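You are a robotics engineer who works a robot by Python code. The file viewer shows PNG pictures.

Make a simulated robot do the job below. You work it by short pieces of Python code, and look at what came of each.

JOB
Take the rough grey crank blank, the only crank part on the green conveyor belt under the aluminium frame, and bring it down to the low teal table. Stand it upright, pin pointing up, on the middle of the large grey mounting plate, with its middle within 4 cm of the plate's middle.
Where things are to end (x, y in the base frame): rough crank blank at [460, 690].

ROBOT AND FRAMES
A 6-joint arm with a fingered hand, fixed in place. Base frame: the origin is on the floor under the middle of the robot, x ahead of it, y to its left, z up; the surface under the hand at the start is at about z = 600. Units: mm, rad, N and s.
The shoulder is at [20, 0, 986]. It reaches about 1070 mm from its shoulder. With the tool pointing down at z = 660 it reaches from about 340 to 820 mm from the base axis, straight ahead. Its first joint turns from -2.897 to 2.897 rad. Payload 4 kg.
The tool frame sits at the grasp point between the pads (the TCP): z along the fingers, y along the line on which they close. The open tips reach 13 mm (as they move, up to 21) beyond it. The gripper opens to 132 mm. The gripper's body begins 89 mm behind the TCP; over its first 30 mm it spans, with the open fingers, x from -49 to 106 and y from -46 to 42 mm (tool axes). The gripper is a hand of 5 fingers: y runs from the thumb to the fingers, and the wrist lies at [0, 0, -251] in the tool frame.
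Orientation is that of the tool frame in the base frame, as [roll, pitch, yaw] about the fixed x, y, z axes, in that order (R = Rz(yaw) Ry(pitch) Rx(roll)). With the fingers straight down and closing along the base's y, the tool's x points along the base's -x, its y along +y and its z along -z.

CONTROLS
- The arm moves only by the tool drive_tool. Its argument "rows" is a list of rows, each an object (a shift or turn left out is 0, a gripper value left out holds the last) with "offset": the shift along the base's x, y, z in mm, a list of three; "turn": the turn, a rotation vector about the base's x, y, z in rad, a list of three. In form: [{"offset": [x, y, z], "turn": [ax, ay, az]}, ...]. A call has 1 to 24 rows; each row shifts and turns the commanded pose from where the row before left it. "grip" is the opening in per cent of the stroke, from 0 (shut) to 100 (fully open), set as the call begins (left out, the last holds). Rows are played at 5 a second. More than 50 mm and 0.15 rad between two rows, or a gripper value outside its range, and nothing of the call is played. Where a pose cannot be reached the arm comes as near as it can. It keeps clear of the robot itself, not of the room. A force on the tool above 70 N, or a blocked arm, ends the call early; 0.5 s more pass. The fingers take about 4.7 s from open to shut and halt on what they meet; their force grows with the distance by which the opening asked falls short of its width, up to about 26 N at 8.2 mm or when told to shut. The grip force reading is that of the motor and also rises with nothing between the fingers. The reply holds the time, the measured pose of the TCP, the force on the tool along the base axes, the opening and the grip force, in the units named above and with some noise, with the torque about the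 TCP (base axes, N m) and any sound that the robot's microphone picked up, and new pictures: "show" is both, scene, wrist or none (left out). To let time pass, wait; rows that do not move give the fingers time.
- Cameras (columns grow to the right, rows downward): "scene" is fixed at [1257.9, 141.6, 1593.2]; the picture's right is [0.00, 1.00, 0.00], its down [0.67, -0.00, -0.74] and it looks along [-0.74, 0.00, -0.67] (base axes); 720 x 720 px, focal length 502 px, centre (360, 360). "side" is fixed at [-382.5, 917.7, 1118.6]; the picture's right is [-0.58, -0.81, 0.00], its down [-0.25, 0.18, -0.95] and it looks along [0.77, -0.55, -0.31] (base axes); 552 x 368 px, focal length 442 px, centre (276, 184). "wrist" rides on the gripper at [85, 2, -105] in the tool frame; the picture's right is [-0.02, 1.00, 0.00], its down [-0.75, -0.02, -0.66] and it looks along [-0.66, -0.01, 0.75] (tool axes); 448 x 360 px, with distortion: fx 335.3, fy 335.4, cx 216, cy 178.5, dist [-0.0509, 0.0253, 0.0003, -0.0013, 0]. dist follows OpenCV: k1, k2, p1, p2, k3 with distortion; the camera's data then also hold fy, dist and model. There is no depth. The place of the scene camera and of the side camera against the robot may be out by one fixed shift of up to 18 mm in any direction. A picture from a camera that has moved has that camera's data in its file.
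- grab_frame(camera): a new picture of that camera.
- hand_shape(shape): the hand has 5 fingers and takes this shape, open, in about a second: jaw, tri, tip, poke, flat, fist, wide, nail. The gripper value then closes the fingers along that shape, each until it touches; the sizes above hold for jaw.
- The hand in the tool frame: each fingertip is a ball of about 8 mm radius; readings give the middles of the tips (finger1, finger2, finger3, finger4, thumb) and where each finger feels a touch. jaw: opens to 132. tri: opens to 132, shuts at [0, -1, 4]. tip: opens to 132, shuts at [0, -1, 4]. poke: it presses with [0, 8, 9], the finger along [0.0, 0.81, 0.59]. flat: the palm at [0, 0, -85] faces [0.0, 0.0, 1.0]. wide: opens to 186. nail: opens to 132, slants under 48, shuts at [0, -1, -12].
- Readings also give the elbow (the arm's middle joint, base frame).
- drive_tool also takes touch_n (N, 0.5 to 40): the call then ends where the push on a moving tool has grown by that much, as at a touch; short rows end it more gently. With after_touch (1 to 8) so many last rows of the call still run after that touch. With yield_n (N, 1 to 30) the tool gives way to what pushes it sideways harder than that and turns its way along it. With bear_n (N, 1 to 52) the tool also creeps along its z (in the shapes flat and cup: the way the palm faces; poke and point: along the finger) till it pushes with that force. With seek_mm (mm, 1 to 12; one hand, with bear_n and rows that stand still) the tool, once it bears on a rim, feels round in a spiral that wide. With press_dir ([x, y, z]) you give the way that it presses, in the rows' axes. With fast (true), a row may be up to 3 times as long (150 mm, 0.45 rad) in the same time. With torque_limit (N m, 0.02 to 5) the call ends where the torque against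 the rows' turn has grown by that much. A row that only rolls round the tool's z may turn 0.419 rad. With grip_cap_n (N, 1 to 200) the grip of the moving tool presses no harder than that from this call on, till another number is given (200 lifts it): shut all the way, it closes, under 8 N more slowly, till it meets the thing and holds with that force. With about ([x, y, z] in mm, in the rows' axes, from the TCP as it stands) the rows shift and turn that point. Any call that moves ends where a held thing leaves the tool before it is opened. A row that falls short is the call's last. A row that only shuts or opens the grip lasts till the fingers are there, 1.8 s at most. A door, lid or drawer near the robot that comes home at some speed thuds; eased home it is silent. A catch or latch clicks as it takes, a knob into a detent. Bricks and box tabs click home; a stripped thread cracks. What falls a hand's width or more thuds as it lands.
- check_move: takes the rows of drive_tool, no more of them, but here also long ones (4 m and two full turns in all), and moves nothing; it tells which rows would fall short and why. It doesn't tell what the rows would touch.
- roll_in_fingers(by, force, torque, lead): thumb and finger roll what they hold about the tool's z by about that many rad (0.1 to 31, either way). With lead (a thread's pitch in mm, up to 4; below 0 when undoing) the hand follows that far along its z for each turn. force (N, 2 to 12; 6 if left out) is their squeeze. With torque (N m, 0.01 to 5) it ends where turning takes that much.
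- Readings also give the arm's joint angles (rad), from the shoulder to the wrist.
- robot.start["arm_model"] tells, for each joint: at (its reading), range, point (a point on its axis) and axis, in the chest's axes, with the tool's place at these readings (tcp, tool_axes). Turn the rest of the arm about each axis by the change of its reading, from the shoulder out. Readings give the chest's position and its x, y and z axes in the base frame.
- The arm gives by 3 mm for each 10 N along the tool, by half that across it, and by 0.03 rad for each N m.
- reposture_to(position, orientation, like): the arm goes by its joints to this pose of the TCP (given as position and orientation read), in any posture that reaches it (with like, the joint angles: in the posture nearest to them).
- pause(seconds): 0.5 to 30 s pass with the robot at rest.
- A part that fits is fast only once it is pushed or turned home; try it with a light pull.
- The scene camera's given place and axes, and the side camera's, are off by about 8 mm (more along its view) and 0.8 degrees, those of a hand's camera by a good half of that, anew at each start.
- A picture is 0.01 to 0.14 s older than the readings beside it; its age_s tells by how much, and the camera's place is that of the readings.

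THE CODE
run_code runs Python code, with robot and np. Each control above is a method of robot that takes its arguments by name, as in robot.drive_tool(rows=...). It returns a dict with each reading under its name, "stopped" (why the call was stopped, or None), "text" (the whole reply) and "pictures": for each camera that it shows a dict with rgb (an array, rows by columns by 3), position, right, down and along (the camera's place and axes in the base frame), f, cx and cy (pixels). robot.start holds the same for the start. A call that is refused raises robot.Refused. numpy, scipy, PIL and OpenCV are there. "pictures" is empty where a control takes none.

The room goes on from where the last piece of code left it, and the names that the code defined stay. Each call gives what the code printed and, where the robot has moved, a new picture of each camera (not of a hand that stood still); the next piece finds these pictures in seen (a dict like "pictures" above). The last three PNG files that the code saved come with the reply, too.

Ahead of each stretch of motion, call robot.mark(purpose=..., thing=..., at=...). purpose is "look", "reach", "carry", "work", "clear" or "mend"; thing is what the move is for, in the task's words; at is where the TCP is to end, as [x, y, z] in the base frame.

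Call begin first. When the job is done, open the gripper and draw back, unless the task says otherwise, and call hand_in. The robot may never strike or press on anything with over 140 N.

Request:
begin()

```text
The code runs in /workdir/runs/start0.
clock: 0.0
position: [242.4, 367.2, 1013.8]
orientation: [-3.141, -0.001, 3.14]
contact_force: [0.1, 0.7, -0.4]
wrist_torque: [-0.02, 0.0, -0.03]
width: 131.8
finger_force: 0.1
shape: jaw
fingertips: [[34.9, 73.6, 4.8], [11.7, 73.8, 5.4], [-11.7, 73.9, 5.0], [-34.9, 74.5, 5.0], [-0.4, -75.7, 2.2]]
joint angles: [-1.028, 0.155, 0.0, 2.0, 0.0, 0.986, -0.543]
elbow: [80.4, 95.6, 1429.5]
chest position: [0.6, 0.2, 986.4]
chest axes: [[1.0, 0.0, 0.0], [0.0, 1.0, 0.0], [0.0, 0.0, 1.0]]
at 0 s; pictures: scene, wrist, side
```

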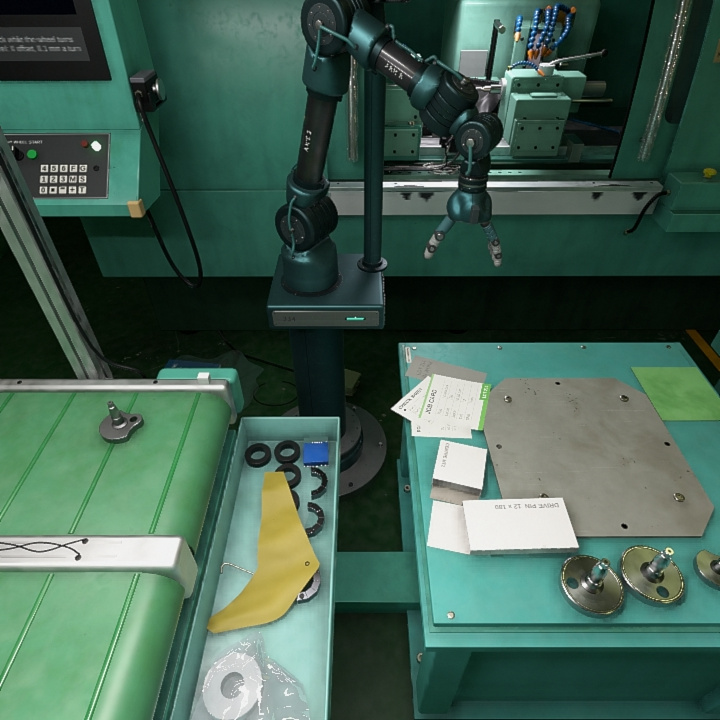

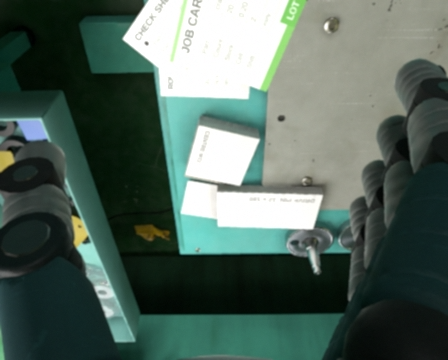

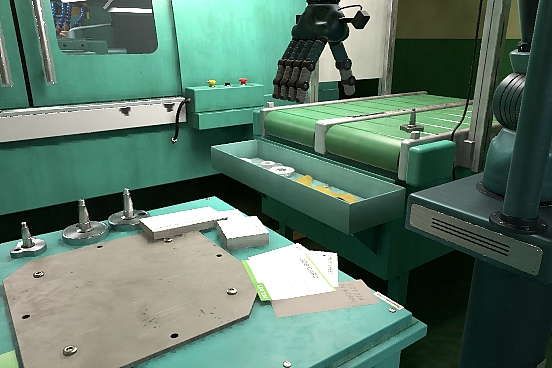

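```python
from PIL import Image
import cv2
print(robot.start.keys())
print(robot.start['arm_model'])
P=robot.start['pictures']
for k,p in P.items():
    print(k,{a:(b if a!='rgb' else b.shape) for a,b in p.items()})
def crop(p,box,s,name):
    im=Image.fromarray(np.asarray(p['rgb']).astype(np.uint8)).crop(box)
    im=im.resize((im.width*s,im.height*s),Image.BICUBIC); im.save(name)
crop(P['scene'],(80,380,170,460),10,'a.png')
crop(P['side'],(380,95,450,155),12,'b.png')
crop(P['side'],(0,0,552,368),2,'c.png')
```

```text
dict_keys(['stopped', 'text', 'clock', 'position', 'orientation', 'contact_force', 'wrist_torque', 'width', 'finger_force', 'shape', 'fingertips', 'joint angles', 'elbow', 'chest position', 'chest axes', 'pictures', 'arm_model'])
{'at': [-1.0273, 0.15446, 0.0, 2.00085, -0.00017, 0.98646, -0.5435], 'range': [[-2.86234, 2.86234], [-1.46608, 2.05949], [0.0, 0.0], [0.03491, 2.56563], [-1.46608, 1.46608], [-2.00713, 2.00713], [-3.00197, 3.00197]], 'point': [[20.0, 0.0, -176.1], [20.0, 0.0, 0.0], [30.9, 18.0, 134.8], [76.8, 94.0, 443.1], [206.2, 308.1, 326.0], [242.4, 368.1, 279.6], [242.4, 368.1, 209.6]], 'axis': [[0.0, 0.0, -1.0], [-0.8559, 0.5171, 0.0], [0.0, 0.0, 0.0], [-0.8559, 0.5171, 0.0], [-0.2853, -0.4723, -0.834], [-0.8559, 0.5171, 0.0001], [-0.0001, -0.0001, -1.0]], 'slides': [False, False, False, False, False, False, False], 'tcp': [242.4, 368.1, 28.3], 'tool_axes': [[-1.0, -0.0001, 0.0001], [-0.0001, 1.0, -0.0001], [-0.0001, -0.0001, -1.0]]}
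scene {'position': array([1257.9,  141.6, 1593.2]), 'right': array([0.0015, 1.    , 0.    ]), 'down': array([ 0.6731, -0.001 , -0.7395]), 'along': array([-0.7395,  0.0011, -0.6731]), 'f': 502.5, 'cx': 360.0, 'cy': 360.0, 'age_s': 0.072, 'rgb': (720, 720, 3)}
wrist {'position': array([ 158.3,  368.7, 1119. ]), 'right': array([1.950e-02, 9.998e-01, 3.000e-04]), 'down': array([ 0.7522, -0.0149,  0.6588]), 'along': array([ 0.6586, -0.0126, -0.7523]), 'f': 335.3, 'cx': 216.0, 'cy': 178.5, 'fy': 335.4, 'dist': array([-0.0509,  0.0253,  0.0003, -0.0013,  0.    ]), 'model': 'radial', 'age_s': 0.034, 'rgb': (360, 448, 3)}
side {'position': array([-382.5,  917.7, 1118.6]), 'right': array([-0.5818, -0.8133,  0.    ]), 'down': array([-0.2499,  0.1787, -0.9516]), 'along': array([ 0.774 , -0.5537, -0.3072]), 'f': 441.7, 'cx': 276.0, 'cy': 184.0, 'age_s': 0.088, 'rgb': (368, 552, 3)}
at 0 s; pictures: a.png, b.png, c.png
```

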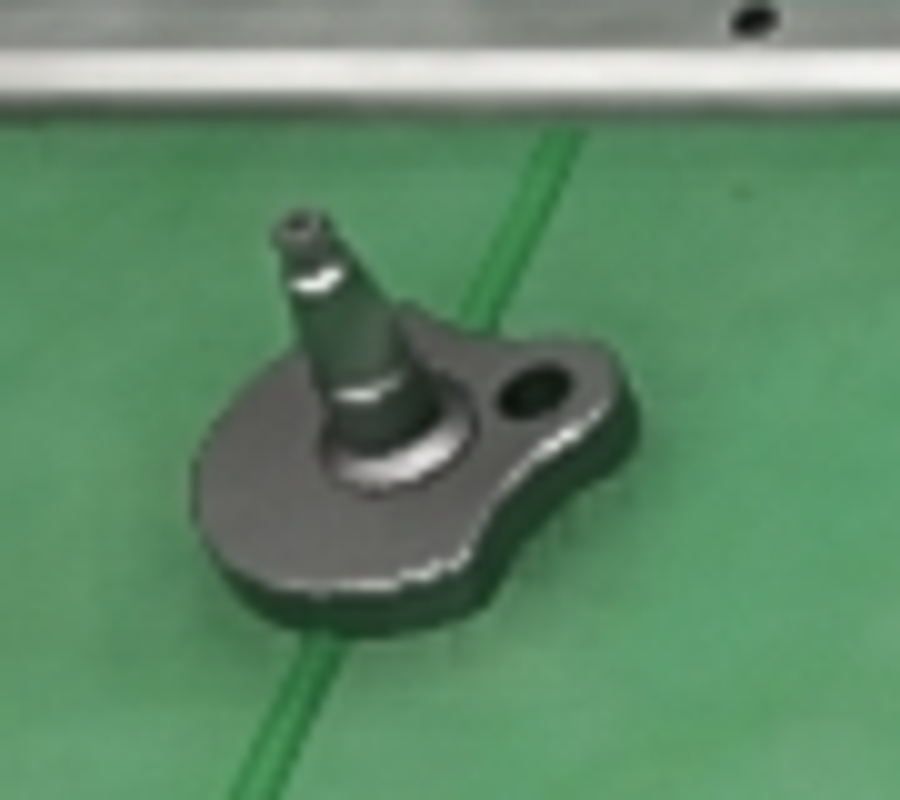

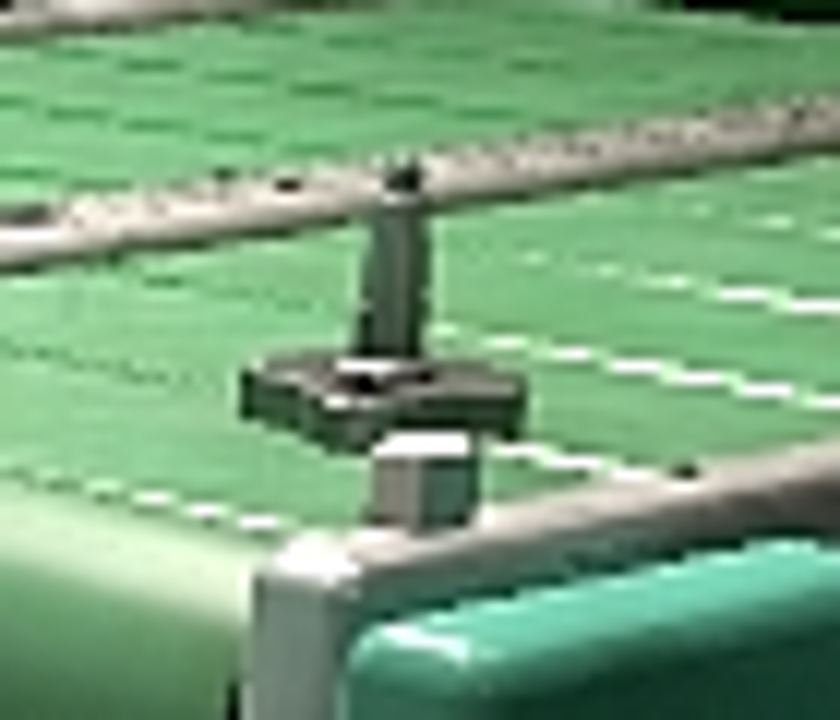

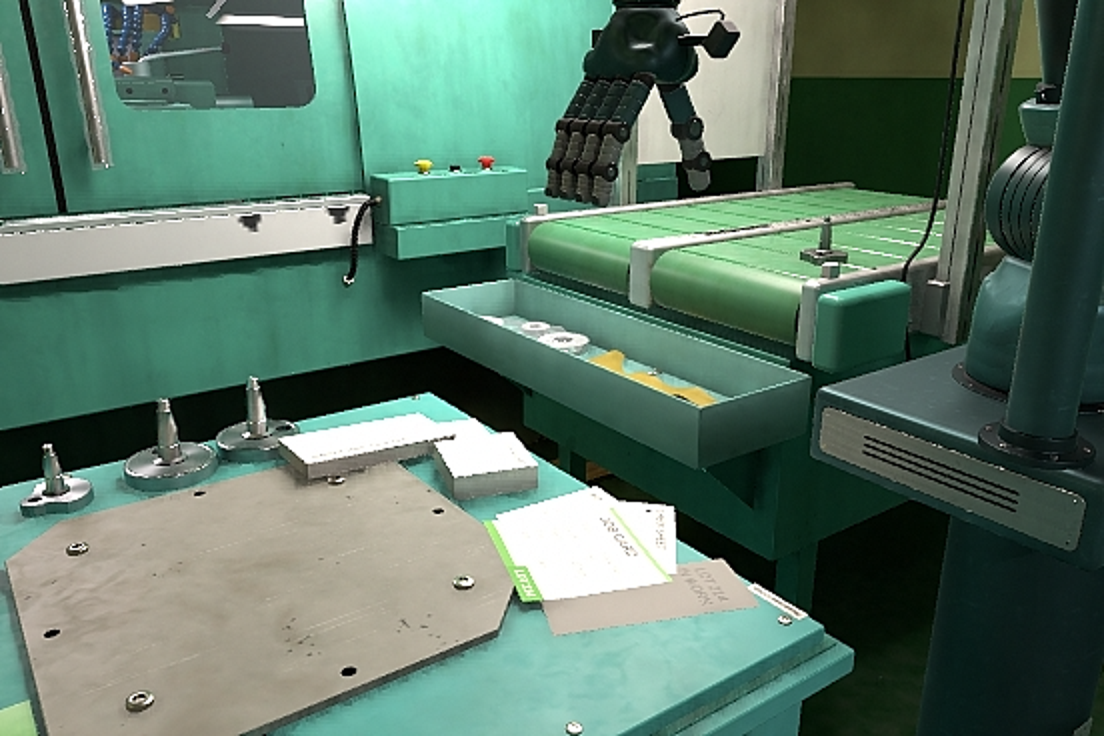

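```python
from scipy.spatial.transform import Rotation as Rot
from PIL import ImageDraw
def ray(p,u,v):
    if 'dist' in p:
        K=np.array([[p['f'],0,p['cx']],[0,p['fy'],p['cy']],[0,0,1]])
        x,y=cv2.undistortPoints(np.array([[[u,v]]],float),K,np.array(p['dist']))[0,0]
    else: x,y=(u-p['cx'])/p['f'],(v-p['cy'])/p['f']
    d=p['along']+x*p['right']+y*p['down']; return np.array(p['position'],float),d/np.linalg.norm(d)
def proj(p,X):
    d=np.array(X,float)-p['position']; c=np.array([d@p['right'],d@p['down'],d@p['along']])
    if 'dist' in p:
        K=np.array([[p['f'],0,p['cx']],[0,p['fy'],p['cy']],[0,0,1]])
        return cv2.projectPoints(c[None],np.zeros(3),np.zeros(3),K,np.array(p['dist']))[0][0,0]
    return np.array([p['cx']+p['f']*c[0]/c[2],p['cy']+p['f']*c[1]/c[2]])
def tri(*rs):
    A=np.zeros((3,3));b=np.zeros(3)
    for o,d in rs:
        M=np.eye(3)-np.outer(d,d);A+=M;b+=M@o
    X=np.linalg.solve(A,b)
    return X.round(1),[round(float(np.linalg.norm(np.cross(X-o,d))),1) for o,d in rs]
def onz(r,z):
    o,d=r; return (o+d*(z-o[2])/d[2]).round(1)
S,D,W=P['scene'],P['side'],P['wrist']
print('pin top',tri(ray(S,110,402.8),ray(D,380+402/12,95+165/12)))
print('pin base',tri(ray(S,119.5,423),ray(D,380+390/12,95+370/12)))
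print('bolt1',tri(ray(S,508,399),ray(D,231.5,291),ray(W,331,25)))
print('bolt2',tri(ray(S,624,398),ray(D,70,350)))
print('bolt3',tri(ray(S,679,497),ray(D,38.5,274)))
print('bolt4',tri(ray(S,544,495),ray(D,168,240),ray(W,307,181)))
R=Rot.from_euler('xyz',robot.start['orientation']).as_matrix()
def ov(p,box,s,name,pts):
    im=Image.fromarray(np.asarray(p['rgb']).astype(np.uint8)).crop(box)
    im=im.resize((im.width*s,im.height*s),Image.BICUBIC); dr=ImageDraw.Draw(im)
    for X in pts:
        u,v=proj(p,X); u=(u-box[0])*s; v=(v-box[1])*s
        dr.ellipse((u-3,v-3,u+3,v+3),outline='red',fill='red')
    im.save(name)
tips=[np.array(robot.start['position'])+R@np.array(t) for t in robot.start['fingertips']]
ov(S,(410,170,520,280),8,'a.png',tips)
ov(D,(260,0,380,115),8,'b.png',tips)
crop(S,(0,100,360,620),2,'c.png')
```

```text
pin top (array([ 588.4, -347.1,  888.3]), [13.4, 13.4])
pin base (array([ 588. , -348.7,  828.9]), [14.1, 14.1])
bolt1 (array([322.4, 532.6, 615.5]), [14.0, 13.1, 13.4])
bolt2 (array([337.7, 840.7, 617.9]), [4.5, 4.5])
bolt3 (array([643.2, 841.5, 624.4]), [3.5, 3.5])
bolt4 (array([625.1, 545.6, 618.8]), [10.6, 13.6, 13.9])
at 0 s; pictures: a.png, b.png, c.png
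```

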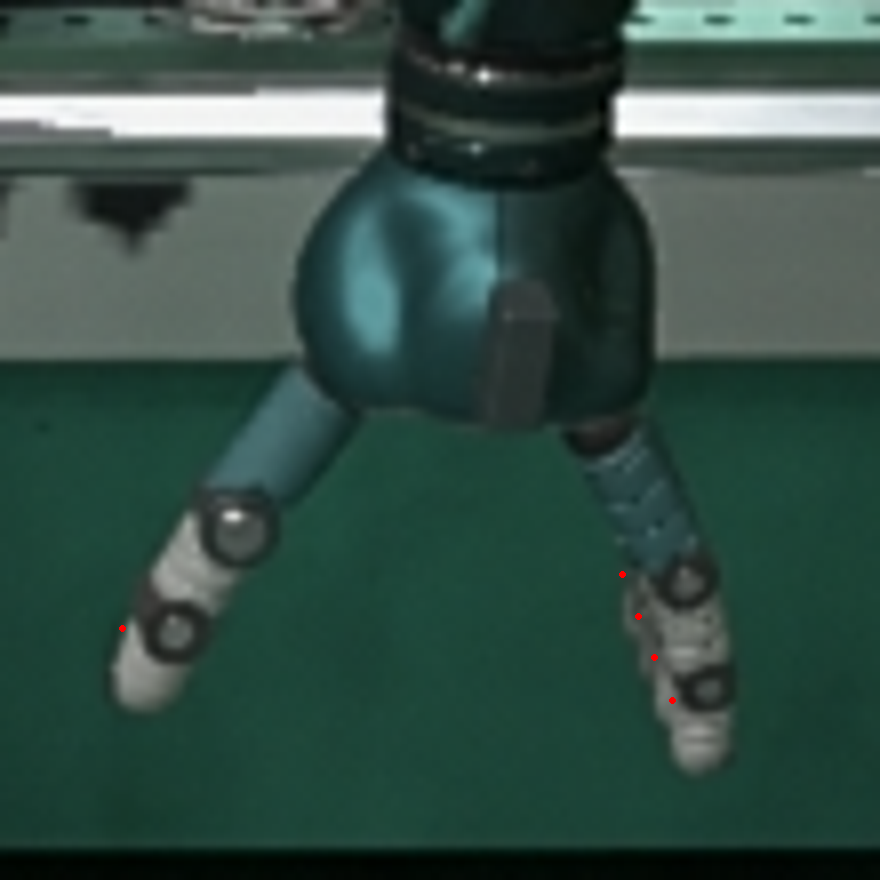

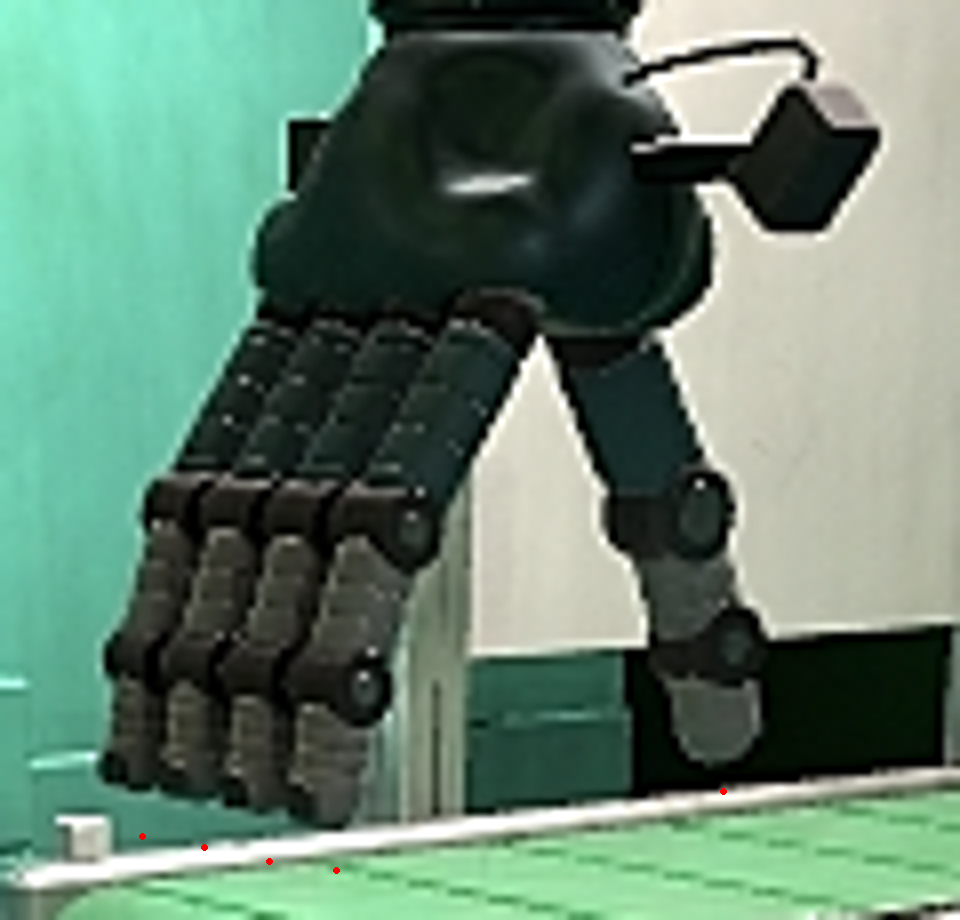

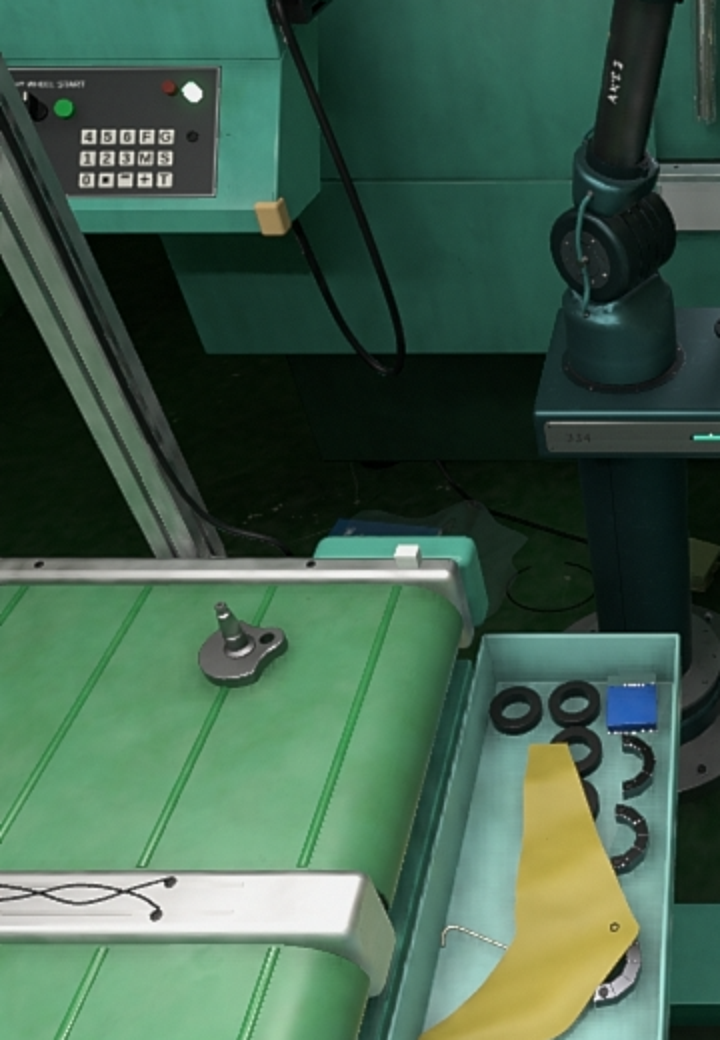

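```python
crop(S,(380,330,720,640),4,'a.png')
crop(D,(0,170,440,368),4,'b.png')
crop(W,(100,0,400,300),4,'c.png')
```

```text
at 0 s; pictures: a.png, b.png, c.png
```

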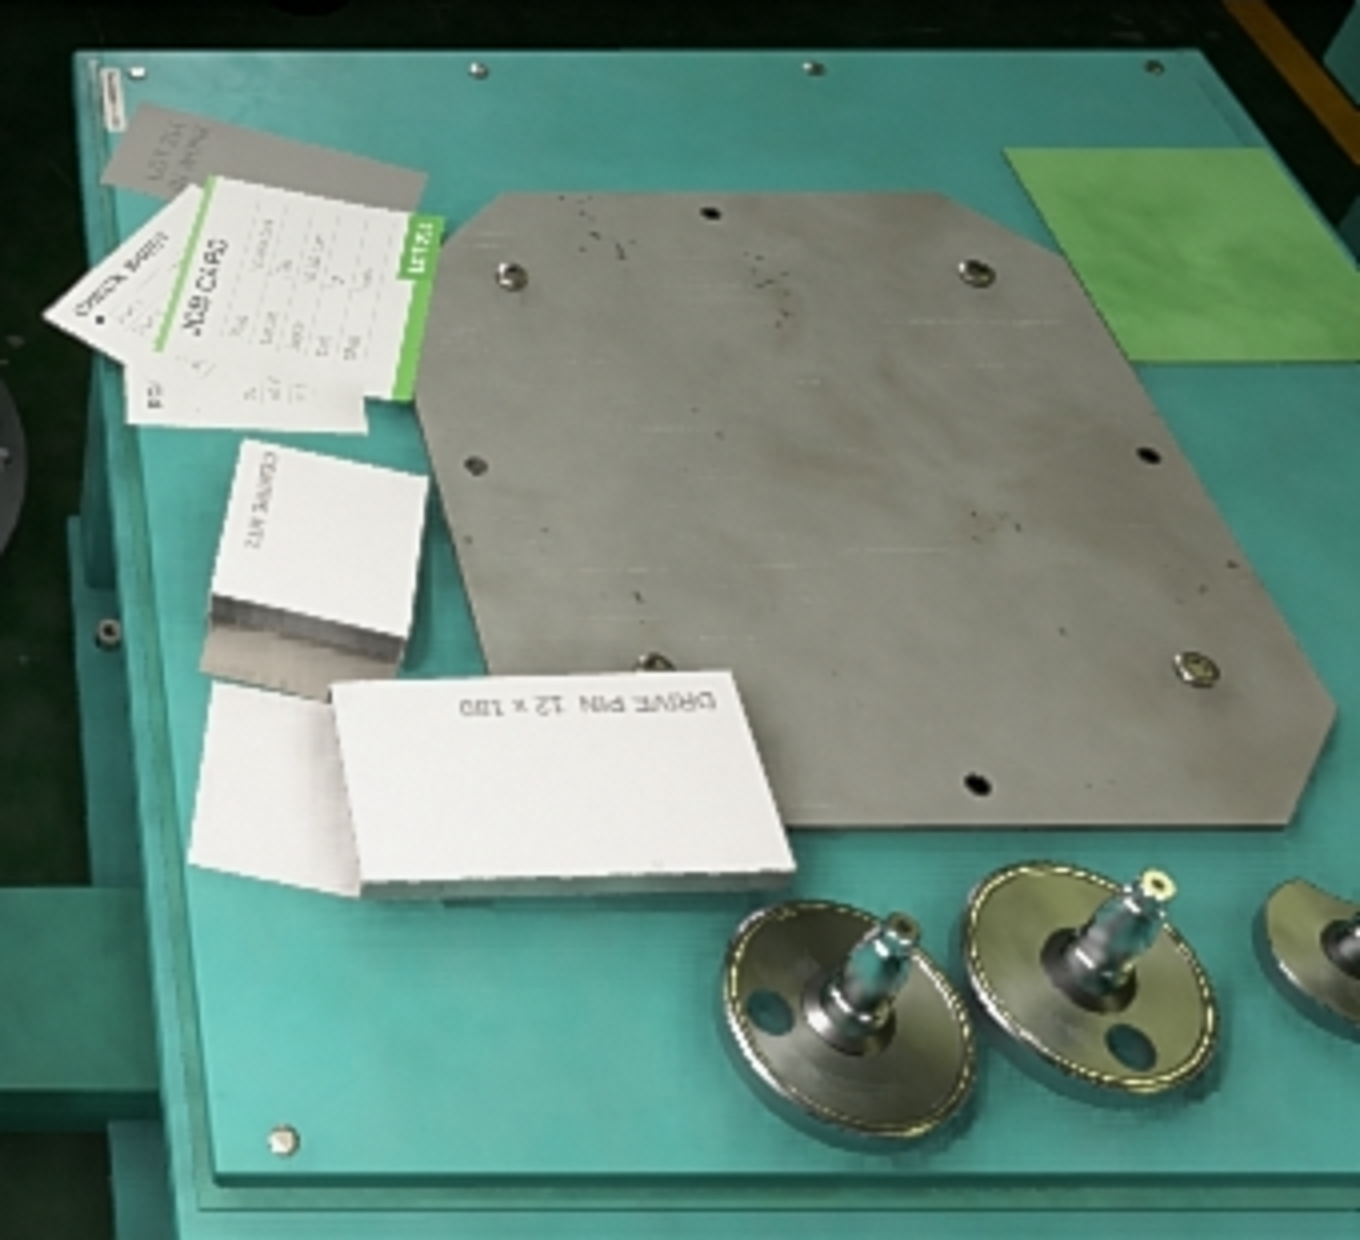

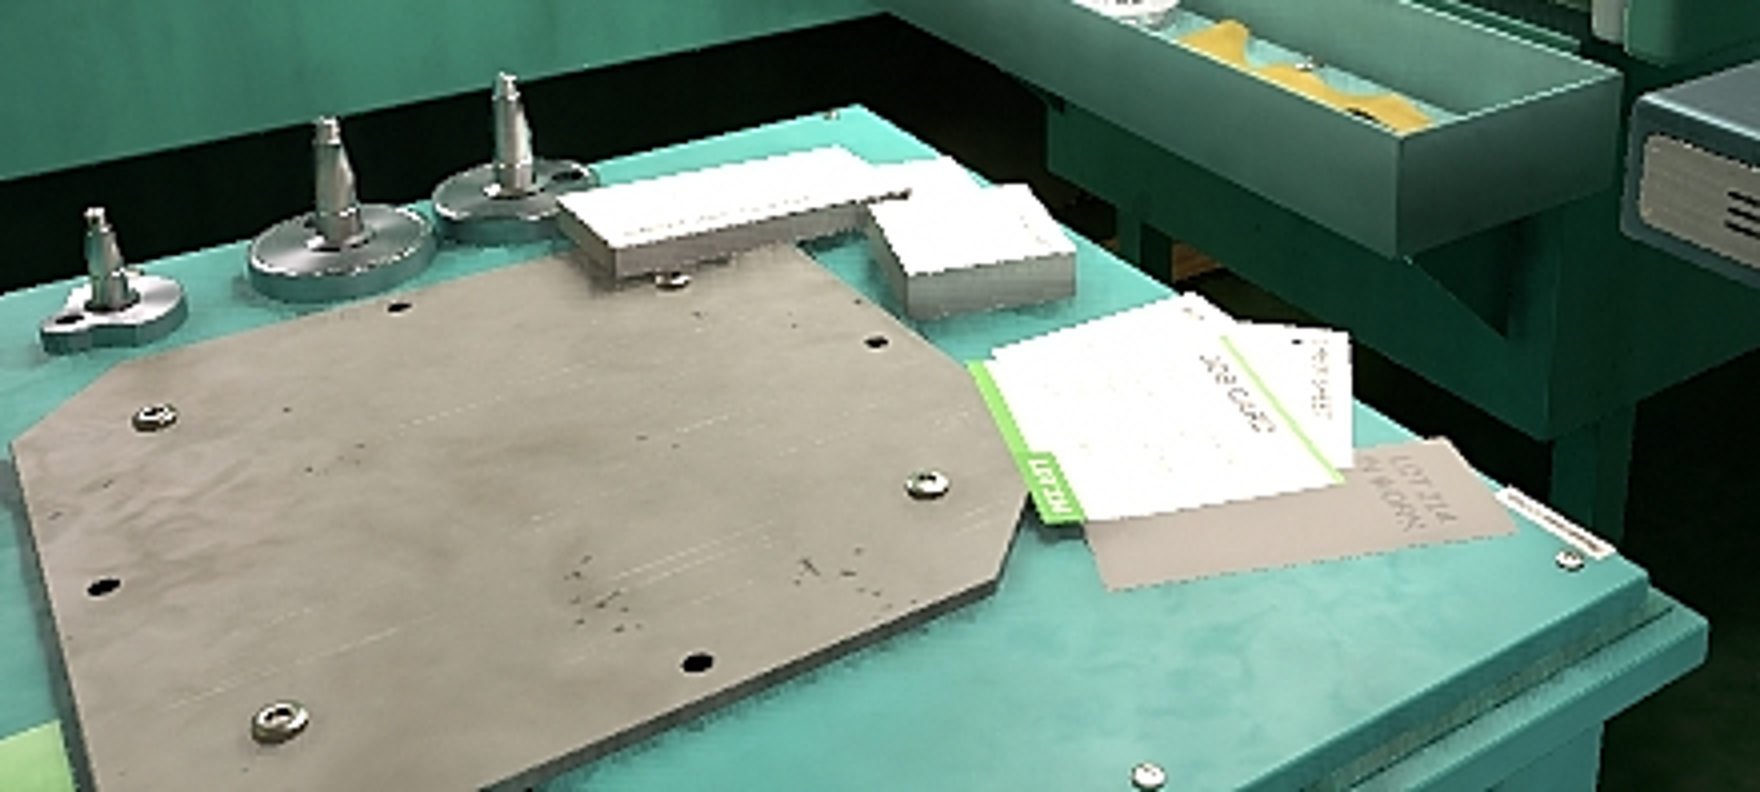

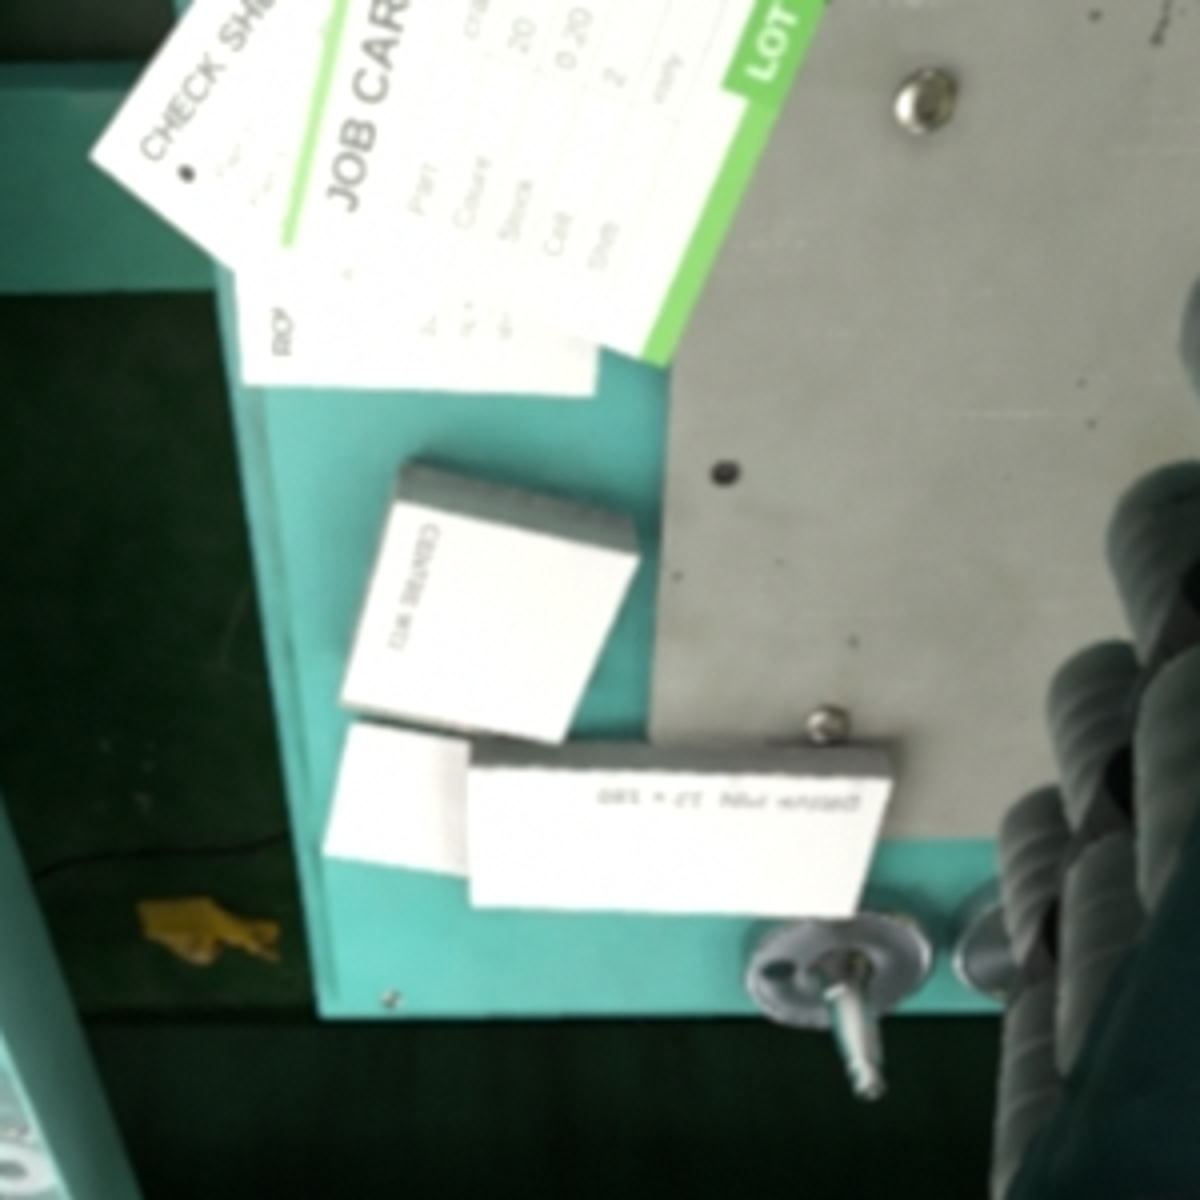

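```python
from scipy.optimize import least_squares
s=lambda u,v:(380+u/4,330+v/4); d=lambda u,v:(u/4,170+v/4); w=lambda u,v:(100+u/4,v/4)
obs={
'b1':dict(S=s(511,276),D=d(927,483),W=w(926,100)),
'b2':dict(S=s(976,272),D=d(279,720)),
'b3':dict(S=s(1196,668),D=d(154,415)),
'b4':dict(S=s(655,670),D=d(672,279),W=w(827,724)),
'h1':dict(S=s(710,213),D=d(697,662)),
'h2':dict(S=s(1148,455),D=d(103,586)),
'h3':dict(S=s(977,784),D=d(399,307)),
'h4':dict(S=s(476,465),D=d(876,342),W=w(724,472)),
's1':dict(S=s(137,72),D=d(1570,559)),
's2':dict(S=s(478,70),D=d(1148,776)),
's3':dict(S=s(283,1140),D=d(831,115),W=w(391,999)),
'dot':dict(S=s(99,320),D=d(1297,342),W=w(187,173)),
'cor':dict(S=s(41,316),D=d(1350,333),W=w(89,156)),
'p1':dict(S=s(902,928),D=d(506,75),W=w(871,1088)),
'p2':dict(S=s(1157,884),D=d(326,119)),
'box':dict(S=s(731,671),D=d(613,249),W=w(891,778)),
'tray1':dict(S=(340,417.5),D=d(1402,137)),
'tray2':dict(S=(241,417.5),D=d(1620,70)),
'pintop':dict(S=(110,402.8),D=(380+402/12,95+165/12)),
'hole':dict(S=(80+53.5,380+39.3),D=(380+362/12,95+383/12)),
'cube':dict(S=(204,100+550/2),D=(380+425/12,95+443/12)),
}
known=[(tips[4],dict(S=(410+143/8,170+683/8),D=(260+716/8,728/8))),
       (tips[3],dict(S=(410+698/8,170+748/8),D=(260+135/8,757/8))),
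       (tips[0],dict(D=(260+328/8,790/8)))]
def adj(p,x):
    q=dict(p); Rm=Rot.from_rotvec(x[3:6]).as_matrix()
    q['position']=np.array(p['position'])+x[:3]
    for k in('right','down','along'): q[k]=Rm@p[k]
    return q
C0=dict(S=S,D=D,W=W); names=list(obs)
X0=np.concatenate([tri(*[ray(C0[c],*uv) for c,uv in obs[n].items()])[0] for n in names])
def res(x):
    sh=x[18:21]
    C={c:adj(C0[c],x[6*i:6*i+6]) for i,c in enumerate('SDW')}
    r=list((x[0:3]-sh)/7)+list((x[6:9]-sh)/7)+list(x[12:15]/3.5)+list(sh/9)+list(x[3:6]/.01)+list(x[9:12]/.01)+list(x[15:18]/.006)
    Xs=dict(zip(names,x[21:].reshape(-1,3)))
    for n in names:
        for c,uv in obs[n].items(): r+=list((proj(C[c],Xs[n])-uv)/0.5)
    for X,o in known:
        for c,uv in o.items(): r+=list((proj(C[c],X)-uv)/0.9)
    for g in(['h1','h2','h3','h4'],['s1','s2','s3'],['tray1','tray2']):
        z=np.array([Xs[n][2] for n in g]); r+=list((z-z.mean())/0.7)
    return np.array(r)
sol=least_squares(res,np.concatenate([np.zeros(21),X0]),x_scale=np.r_[[1,1,1,.001,.001,.001]*3,np.ones(3+len(X0))])
print(sol.cost,sol.x[:21].round(3))
for n,X in zip(names,sol.x[21:].reshape(-1,3)): print(n,X.round(1))
xs,xd,xw=sol.x[:6],sol.x[6:12],sol.x[12:18]
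S1,D1,W1=adj(S,xs),adj(D,xd),adj(W,xw)
crop(D,(240,0,552,220),5,'a.png')
```

```text
11.383457184534018 [-1.0760e+01 -2.8910e+00 -9.4150e+00 -2.0000e-03  1.4000e-02  0.0000e+00
 -7.8970e+00  1.1080e+00 -1.0406e+01  4.0000e-03  5.0000e-03  3.0000e-03
 -3.2590e+00 -1.2150e+00  5.7220e+00 -1.0000e-03 -4.0000e-03  1.0000e-03
 -7.1620e+00 -6.8400e-01 -7.6090e+00]
b1 [309.4 533.4 614.6]
b2 [307.5 844.5 615. ]
b3 [613.9 845.8 616. ]
b4 [614.7 545.2 615.4]
h1 [246.6 685.7 611.6]
h2 [460.6 890.8 611.7]
h3 [682.  698.6 611.7]
h4 [467.6 476.9 611.7]
s1 [ 83.9 302.1 603. ]
s2 [ 82.3 560.9 602.9]
s3 [859.  307.4 602.9]
dot [336.5 256.8 600.7]
cor [330.  219.1 598. ]
p1 [808.1 582.3 706.2]
p2 [788.2 706.  707.3]
box [630.9 576.1 638.9]
tray1 [424.1  88.4 671. ]
tray2 [ 427.  -150.3  671.6]
pintop [ 573.7 -345.3  878.6]
hole [ 562.8 -321.5  819.3]
cube [ 449.2 -201.4  835.4]
at 0 s; pictures: a.png
```

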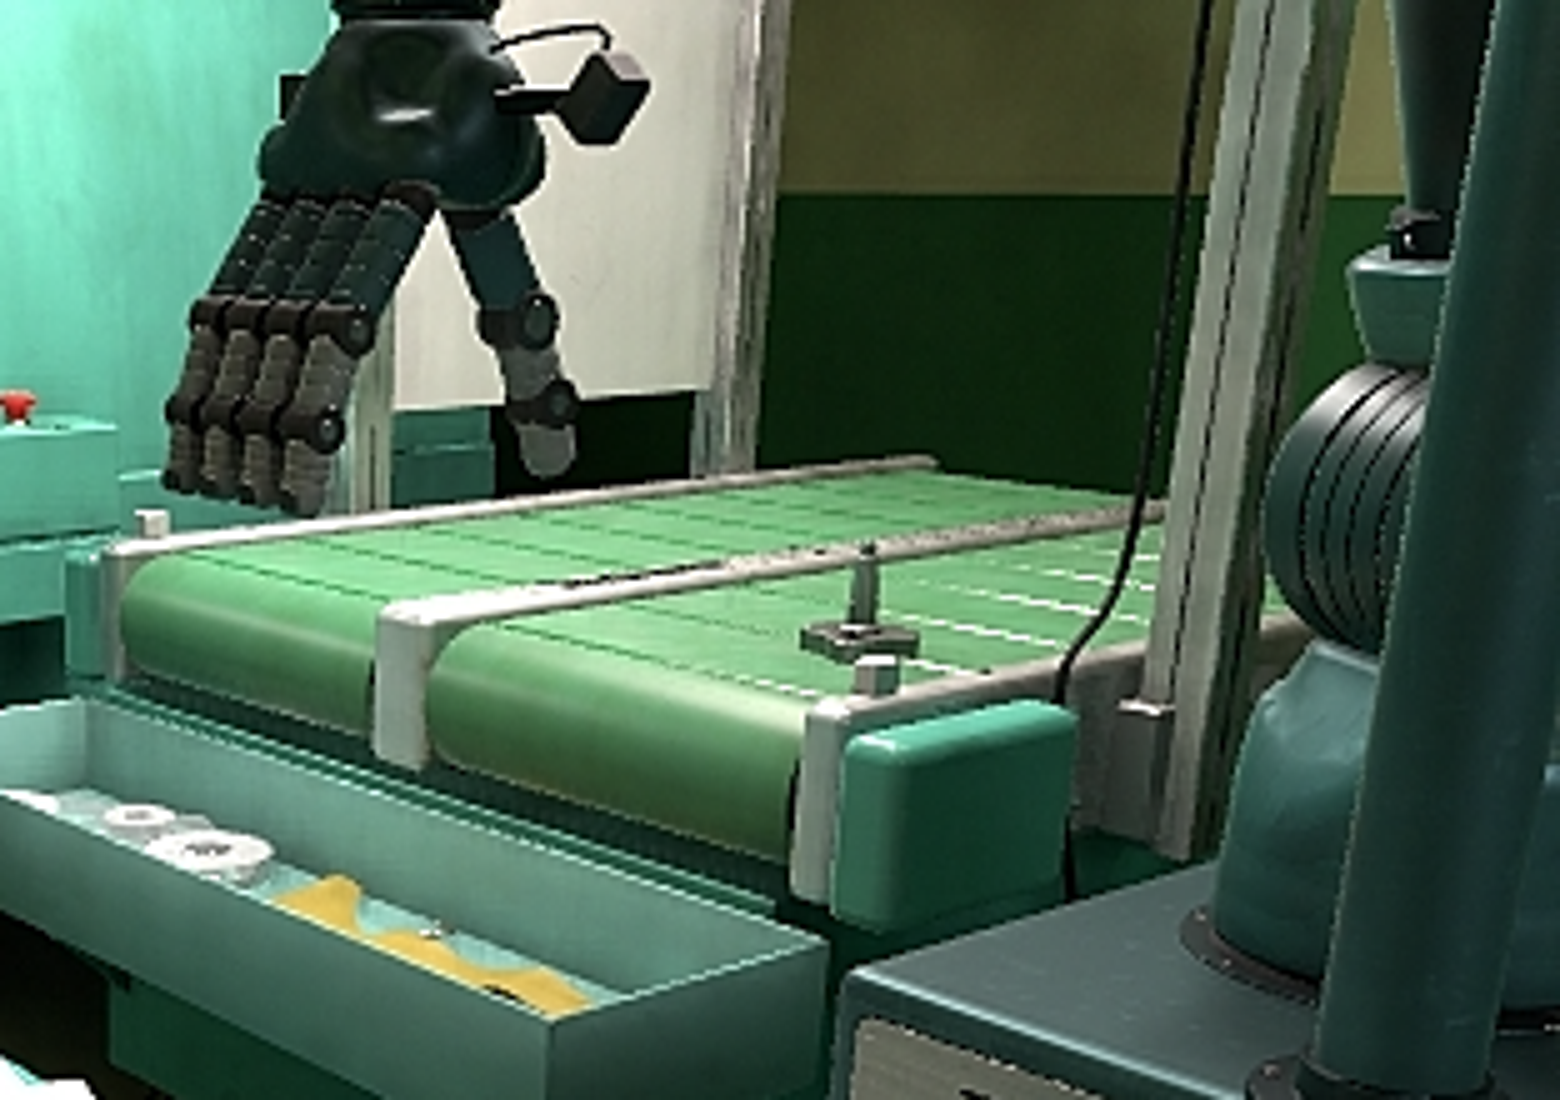

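```python
# post
for uv in [(80,378),(100,378),(113,378),(0,228),(0,160),(0,130)]:
    o,dd=ray(S1,*uv)
    print(uv,[ (o+dd*(x-o[0])/dd[0]).round() for x in (380,400,420)])
for uv in [(1150,690),(1180,700),(1250,700),(1240,0),(1355,0),(1140,500),(1208,0),(1070,660)]:
    o,dd=ray(D1,240+uv[0]/5,uv[1]/5)
    print('side',uv,[ (o+dd*(x-o[0])/dd[0]).round() for x in (380,400,420)])
# outline of web
for uv in [(192,490),(230,560),(320,592),(420,580),(475,550),(510,480),(580,430),(620,385),(590,342),(490,338),(405,300),(300,345),(230,400),(398,430)]:
    print(uv,onz(ray(S1,80+uv[0]/10,380+uv[1]/10),818))
def rect(p,z,cx,cy,h,sc=5):
    g=np.arange(-h,h,1/sc); XX,YY=np.meshgrid(cx+g,cy+g,indexing='ij')
    Pw=np.stack([XX,YY,np.full_like(XX,z)],-1)-p['position']
    c=np.stack([Pw@p['right'],Pw@p['down'],Pw@p['along']],-1)
    if 'dist' in p:
        K=np.array([[p['f'],0,p['cx']],[0,p['fy'],p['cy']],[0,0,1]])
        uv=cv2.projectPoints(c.reshape(-1,3),np.zeros(3),np.zeros(3),K,np.array(p['dist']))[0].reshape(c.shape[0],c.shape[1],2)
        u,v=uv[...,0],uv[...,1]
    else: u=p['cx']+p['f']*c[...,0]/c[...,2]; v=p['cy']+p['f']*c[...,1]/c[...,2]
    return cv2.remap(np.asarray(p['rgb']).astype(np.uint8),(u-.5).astype('f4'),(v-.5).astype('f4'),cv2.INTER_CUBIC)
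Image.fromarray(rect(S1,818,574,-345,80)).save('a.png')
# average several frames
fr=[robot.grab_frame(camera='side')['pictures']['side']['rgb'].astype(float) for i in range(5)]
q=dict(D); q['rgb']=np.mean(fr,0); crop(q,(392,102,432,142),20,'b.png')
g=robot.grab_frame(camera='scene'); crop(g['pictures']['scene'],(80,380,170,460),10,'c.png'); print(g.get('clock'))
```

```text
(80, 378) [array([ 380., -528.,  761.]), array([ 400., -512.,  780.]), array([ 420., -497.,  799.])]
(100, 378) [array([ 380., -480.,  761.]), array([ 400., -466.,  780.]), array([ 420., -452.,  799.])]
(113, 378) [array([ 380., -449.,  761.]), array([ 400., -436.,  780.]), array([ 420., -422.,  799.])]
(0, 228) [array([ 380., -534., 1148.]), array([ 400., -518., 1158.]), array([ 420., -503., 1168.])]
(0, 160) [array([ 380., -474., 1273.]), array([ 400., -460., 1280.]), array([ 420., -446., 1287.])]
(0, 130) [array([ 380., -451., 1322.]), array([ 400., -437., 1328.]), array([ 420., -424., 1334.])]
side (1150, 690) [array([ 380., -389.,  805.]), array([ 400., -423.,  797.]), array([ 420., -457.,  789.])]
side (1180, 700) [array([ 380., -426.,  794.]), array([ 400., -461.,  786.]), array([ 420., -496.,  777.])]
side (1250, 700) [array([ 380., -512.,  783.]), array([ 400., -549.,  774.]), array([ 420., -586.,  766.])]
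side (1240, 0) [array([ 380., -382., 1213.]), array([ 400., -416., 1215.]), array([ 420., -450., 1218.])]
side (1355, 0) [array([ 380., -508., 1218.]), array([ 400., -545., 1221.]), array([ 420., -582., 1224.])]
side (1140, 500) [array([ 380., -349.,  928.]), array([ 400., -382.,  924.]), array([ 420., -415.,  919.])]
side (1208, 0) [array([ 380., -350., 1211.]), array([ 400., -383., 1214.]), array([ 420., -415., 1217.])]
side (1070, 660) [array([ 380., -297.,  835.]), array([ 400., -328.,  828.]), array([ 420., -360.,  821.])]
(192, 490) [ 587.4 -382.   818. ]
(230, 560) [ 605.4 -367.5  818. ]
(320, 592) [ 613.5 -346.8  818. ]
(420, 580) [ 610.5 -328.3  818. ]
(475, 550) [ 603.  -320.2  818. ]
(510, 480) [ 584.9 -319.4  818. ]
(580, 430) [ 571.7 -309.8  818. ]
(620, 385) [ 559.7 -305.6  818. ]
(590, 342) [ 547.9 -315.6  818. ]
(490, 338) [ 546.7 -336.5  818. ]
(405, 300) [ 536.  -357.8  818. ]
(300, 345) [ 548.5 -374.9  818. ]
(230, 400) [ 563.5 -383.5  818. ]
(398, 430) [ 571.7 -346.5  818. ]
None
at 0 s; pictures: a.png, b.png, c.png
```

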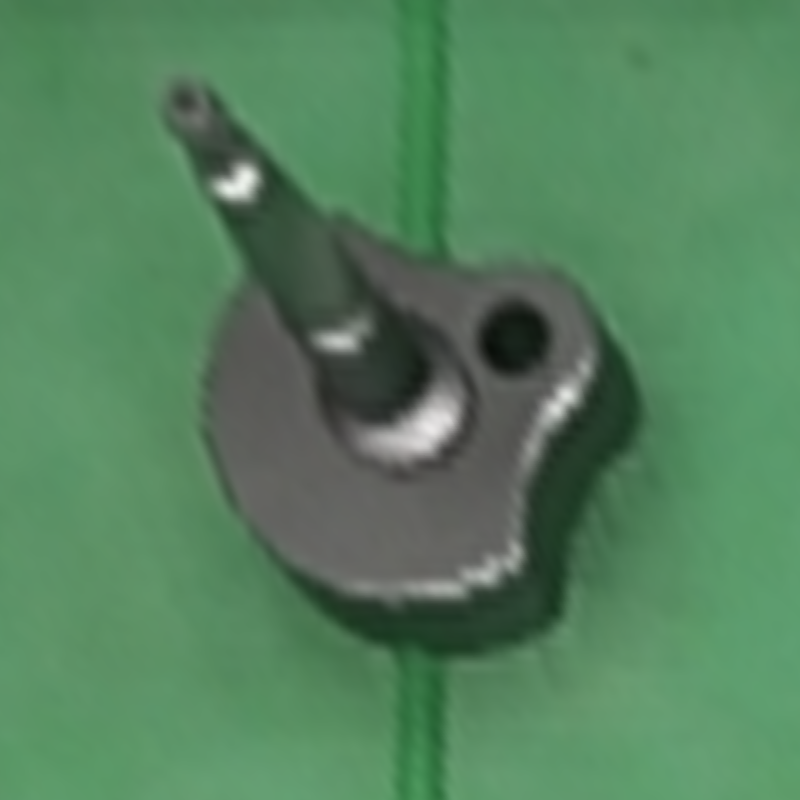

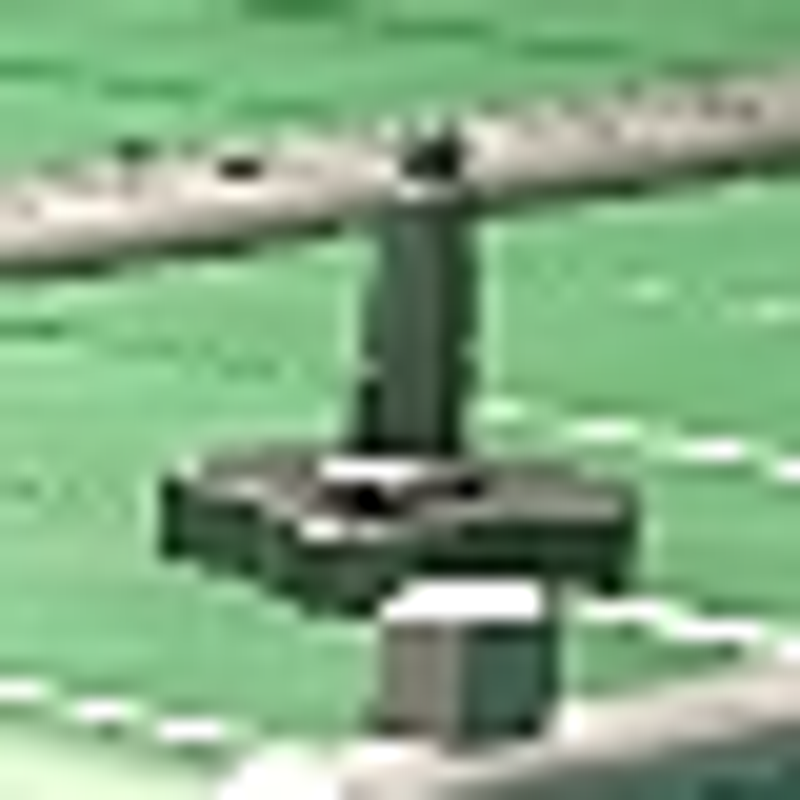

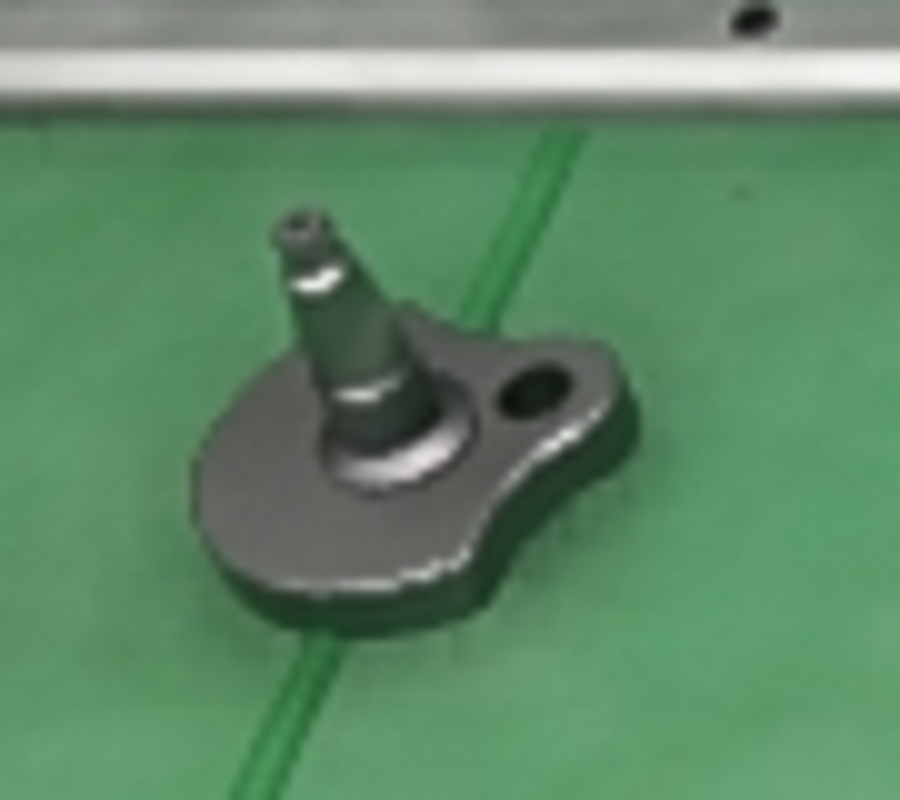

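```python
cmd=np.array([242.4,368.1,1014.3])
def resample(pts,n,ramp=0.22):
    pts=np.array(pts,float); L=np.r_[0,np.cumsum(np.linalg.norm(np.diff(pts,axis=0),axis=1))]
    t=(np.arange(n)+.5)/n; v=np.minimum(1,np.minimum(t,1-t)/ramp); sN=np.r_[0,np.cumsum(v)]/v.sum()*L[-1]
    return np.stack([np.interp(sN,L,pts[:,i]) for i in range(3)],1)
def torows(Q): return [dict(offset=[float(a) for a in dq]) for dq in np.diff(Q,axis=0)]
def arc(a,b,zf=None,n=200):
    c=np.array([20,0.]); t=np.linspace(0,1,n)
    ra,rb=np.linalg.norm(a[:2]-c),np.linalg.norm(b[:2]-c)
    ta,tb=np.arctan2(a[1],a[0]-20),np.arctan2(b[1],b[0]-20)
    r=ra+(rb-ra)*t; th=ta+(tb-ta)*t
    z=a[2]+(b[2]-a[2])*t if zf is None else zf(t)
    return np.stack([20+r*np.cos(th),r*np.sin(th),z],1)
goal=np.array([567,-345,927.])
Q=resample(arc(cmd,goal,lambda t:cmd[2]+(goal[2]-cmd[2])*t**3),24)
rows=torows(Q); print(np.linalg.norm(np.diff(Q,axis=0),axis=1).round(1))
ck=robot.check_move(rows=rows); print(ck['text'])
print(robot.check_move(rows=torows(np.array([cmd,[560,150,1000],goal,[574,-345,840],[574,-345,920],[720,150,880],[461,691,720],[461,691,645]])))['text'])
```

```text
[ 4.5 13.5 22.5 31.5 40.5 47.5 47.5 47.5 47.5 47.5 47.5 47.5 47.5 47.5
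 47.5 47.5 47.5 47.5 47.5 40.5 31.5 22.5 13.5  4.5]
every row is in reach
fingertips at the last pose, as now bent (base frame): [[532.0, -271.0, 922.0], [555.0, -271.0, 922.0], [579.0, -271.0, 922.0], [602.0, -271.0, 922.0], [567.0, -421.0, 924.0]]
would fall short: row 6, 7 (row 6: the arm is stretched; short by 4.0 mm and 0.0 rad; no clear posture reaches the last pose from here; it does with the tool turned by [0.524, 0.0, 0.0] rad about the base axes)
fingertips at the last pose, as now bent (base frame): [[426.0, 765.0, 639.0], [449.0, 765.0, 639.0], [473.0, 765.0, 639.0], [496.0, 765.0, 639.0], [461.0, 615.0, 641.0]]
at 0 s; pictures: scene, wrist, side
```

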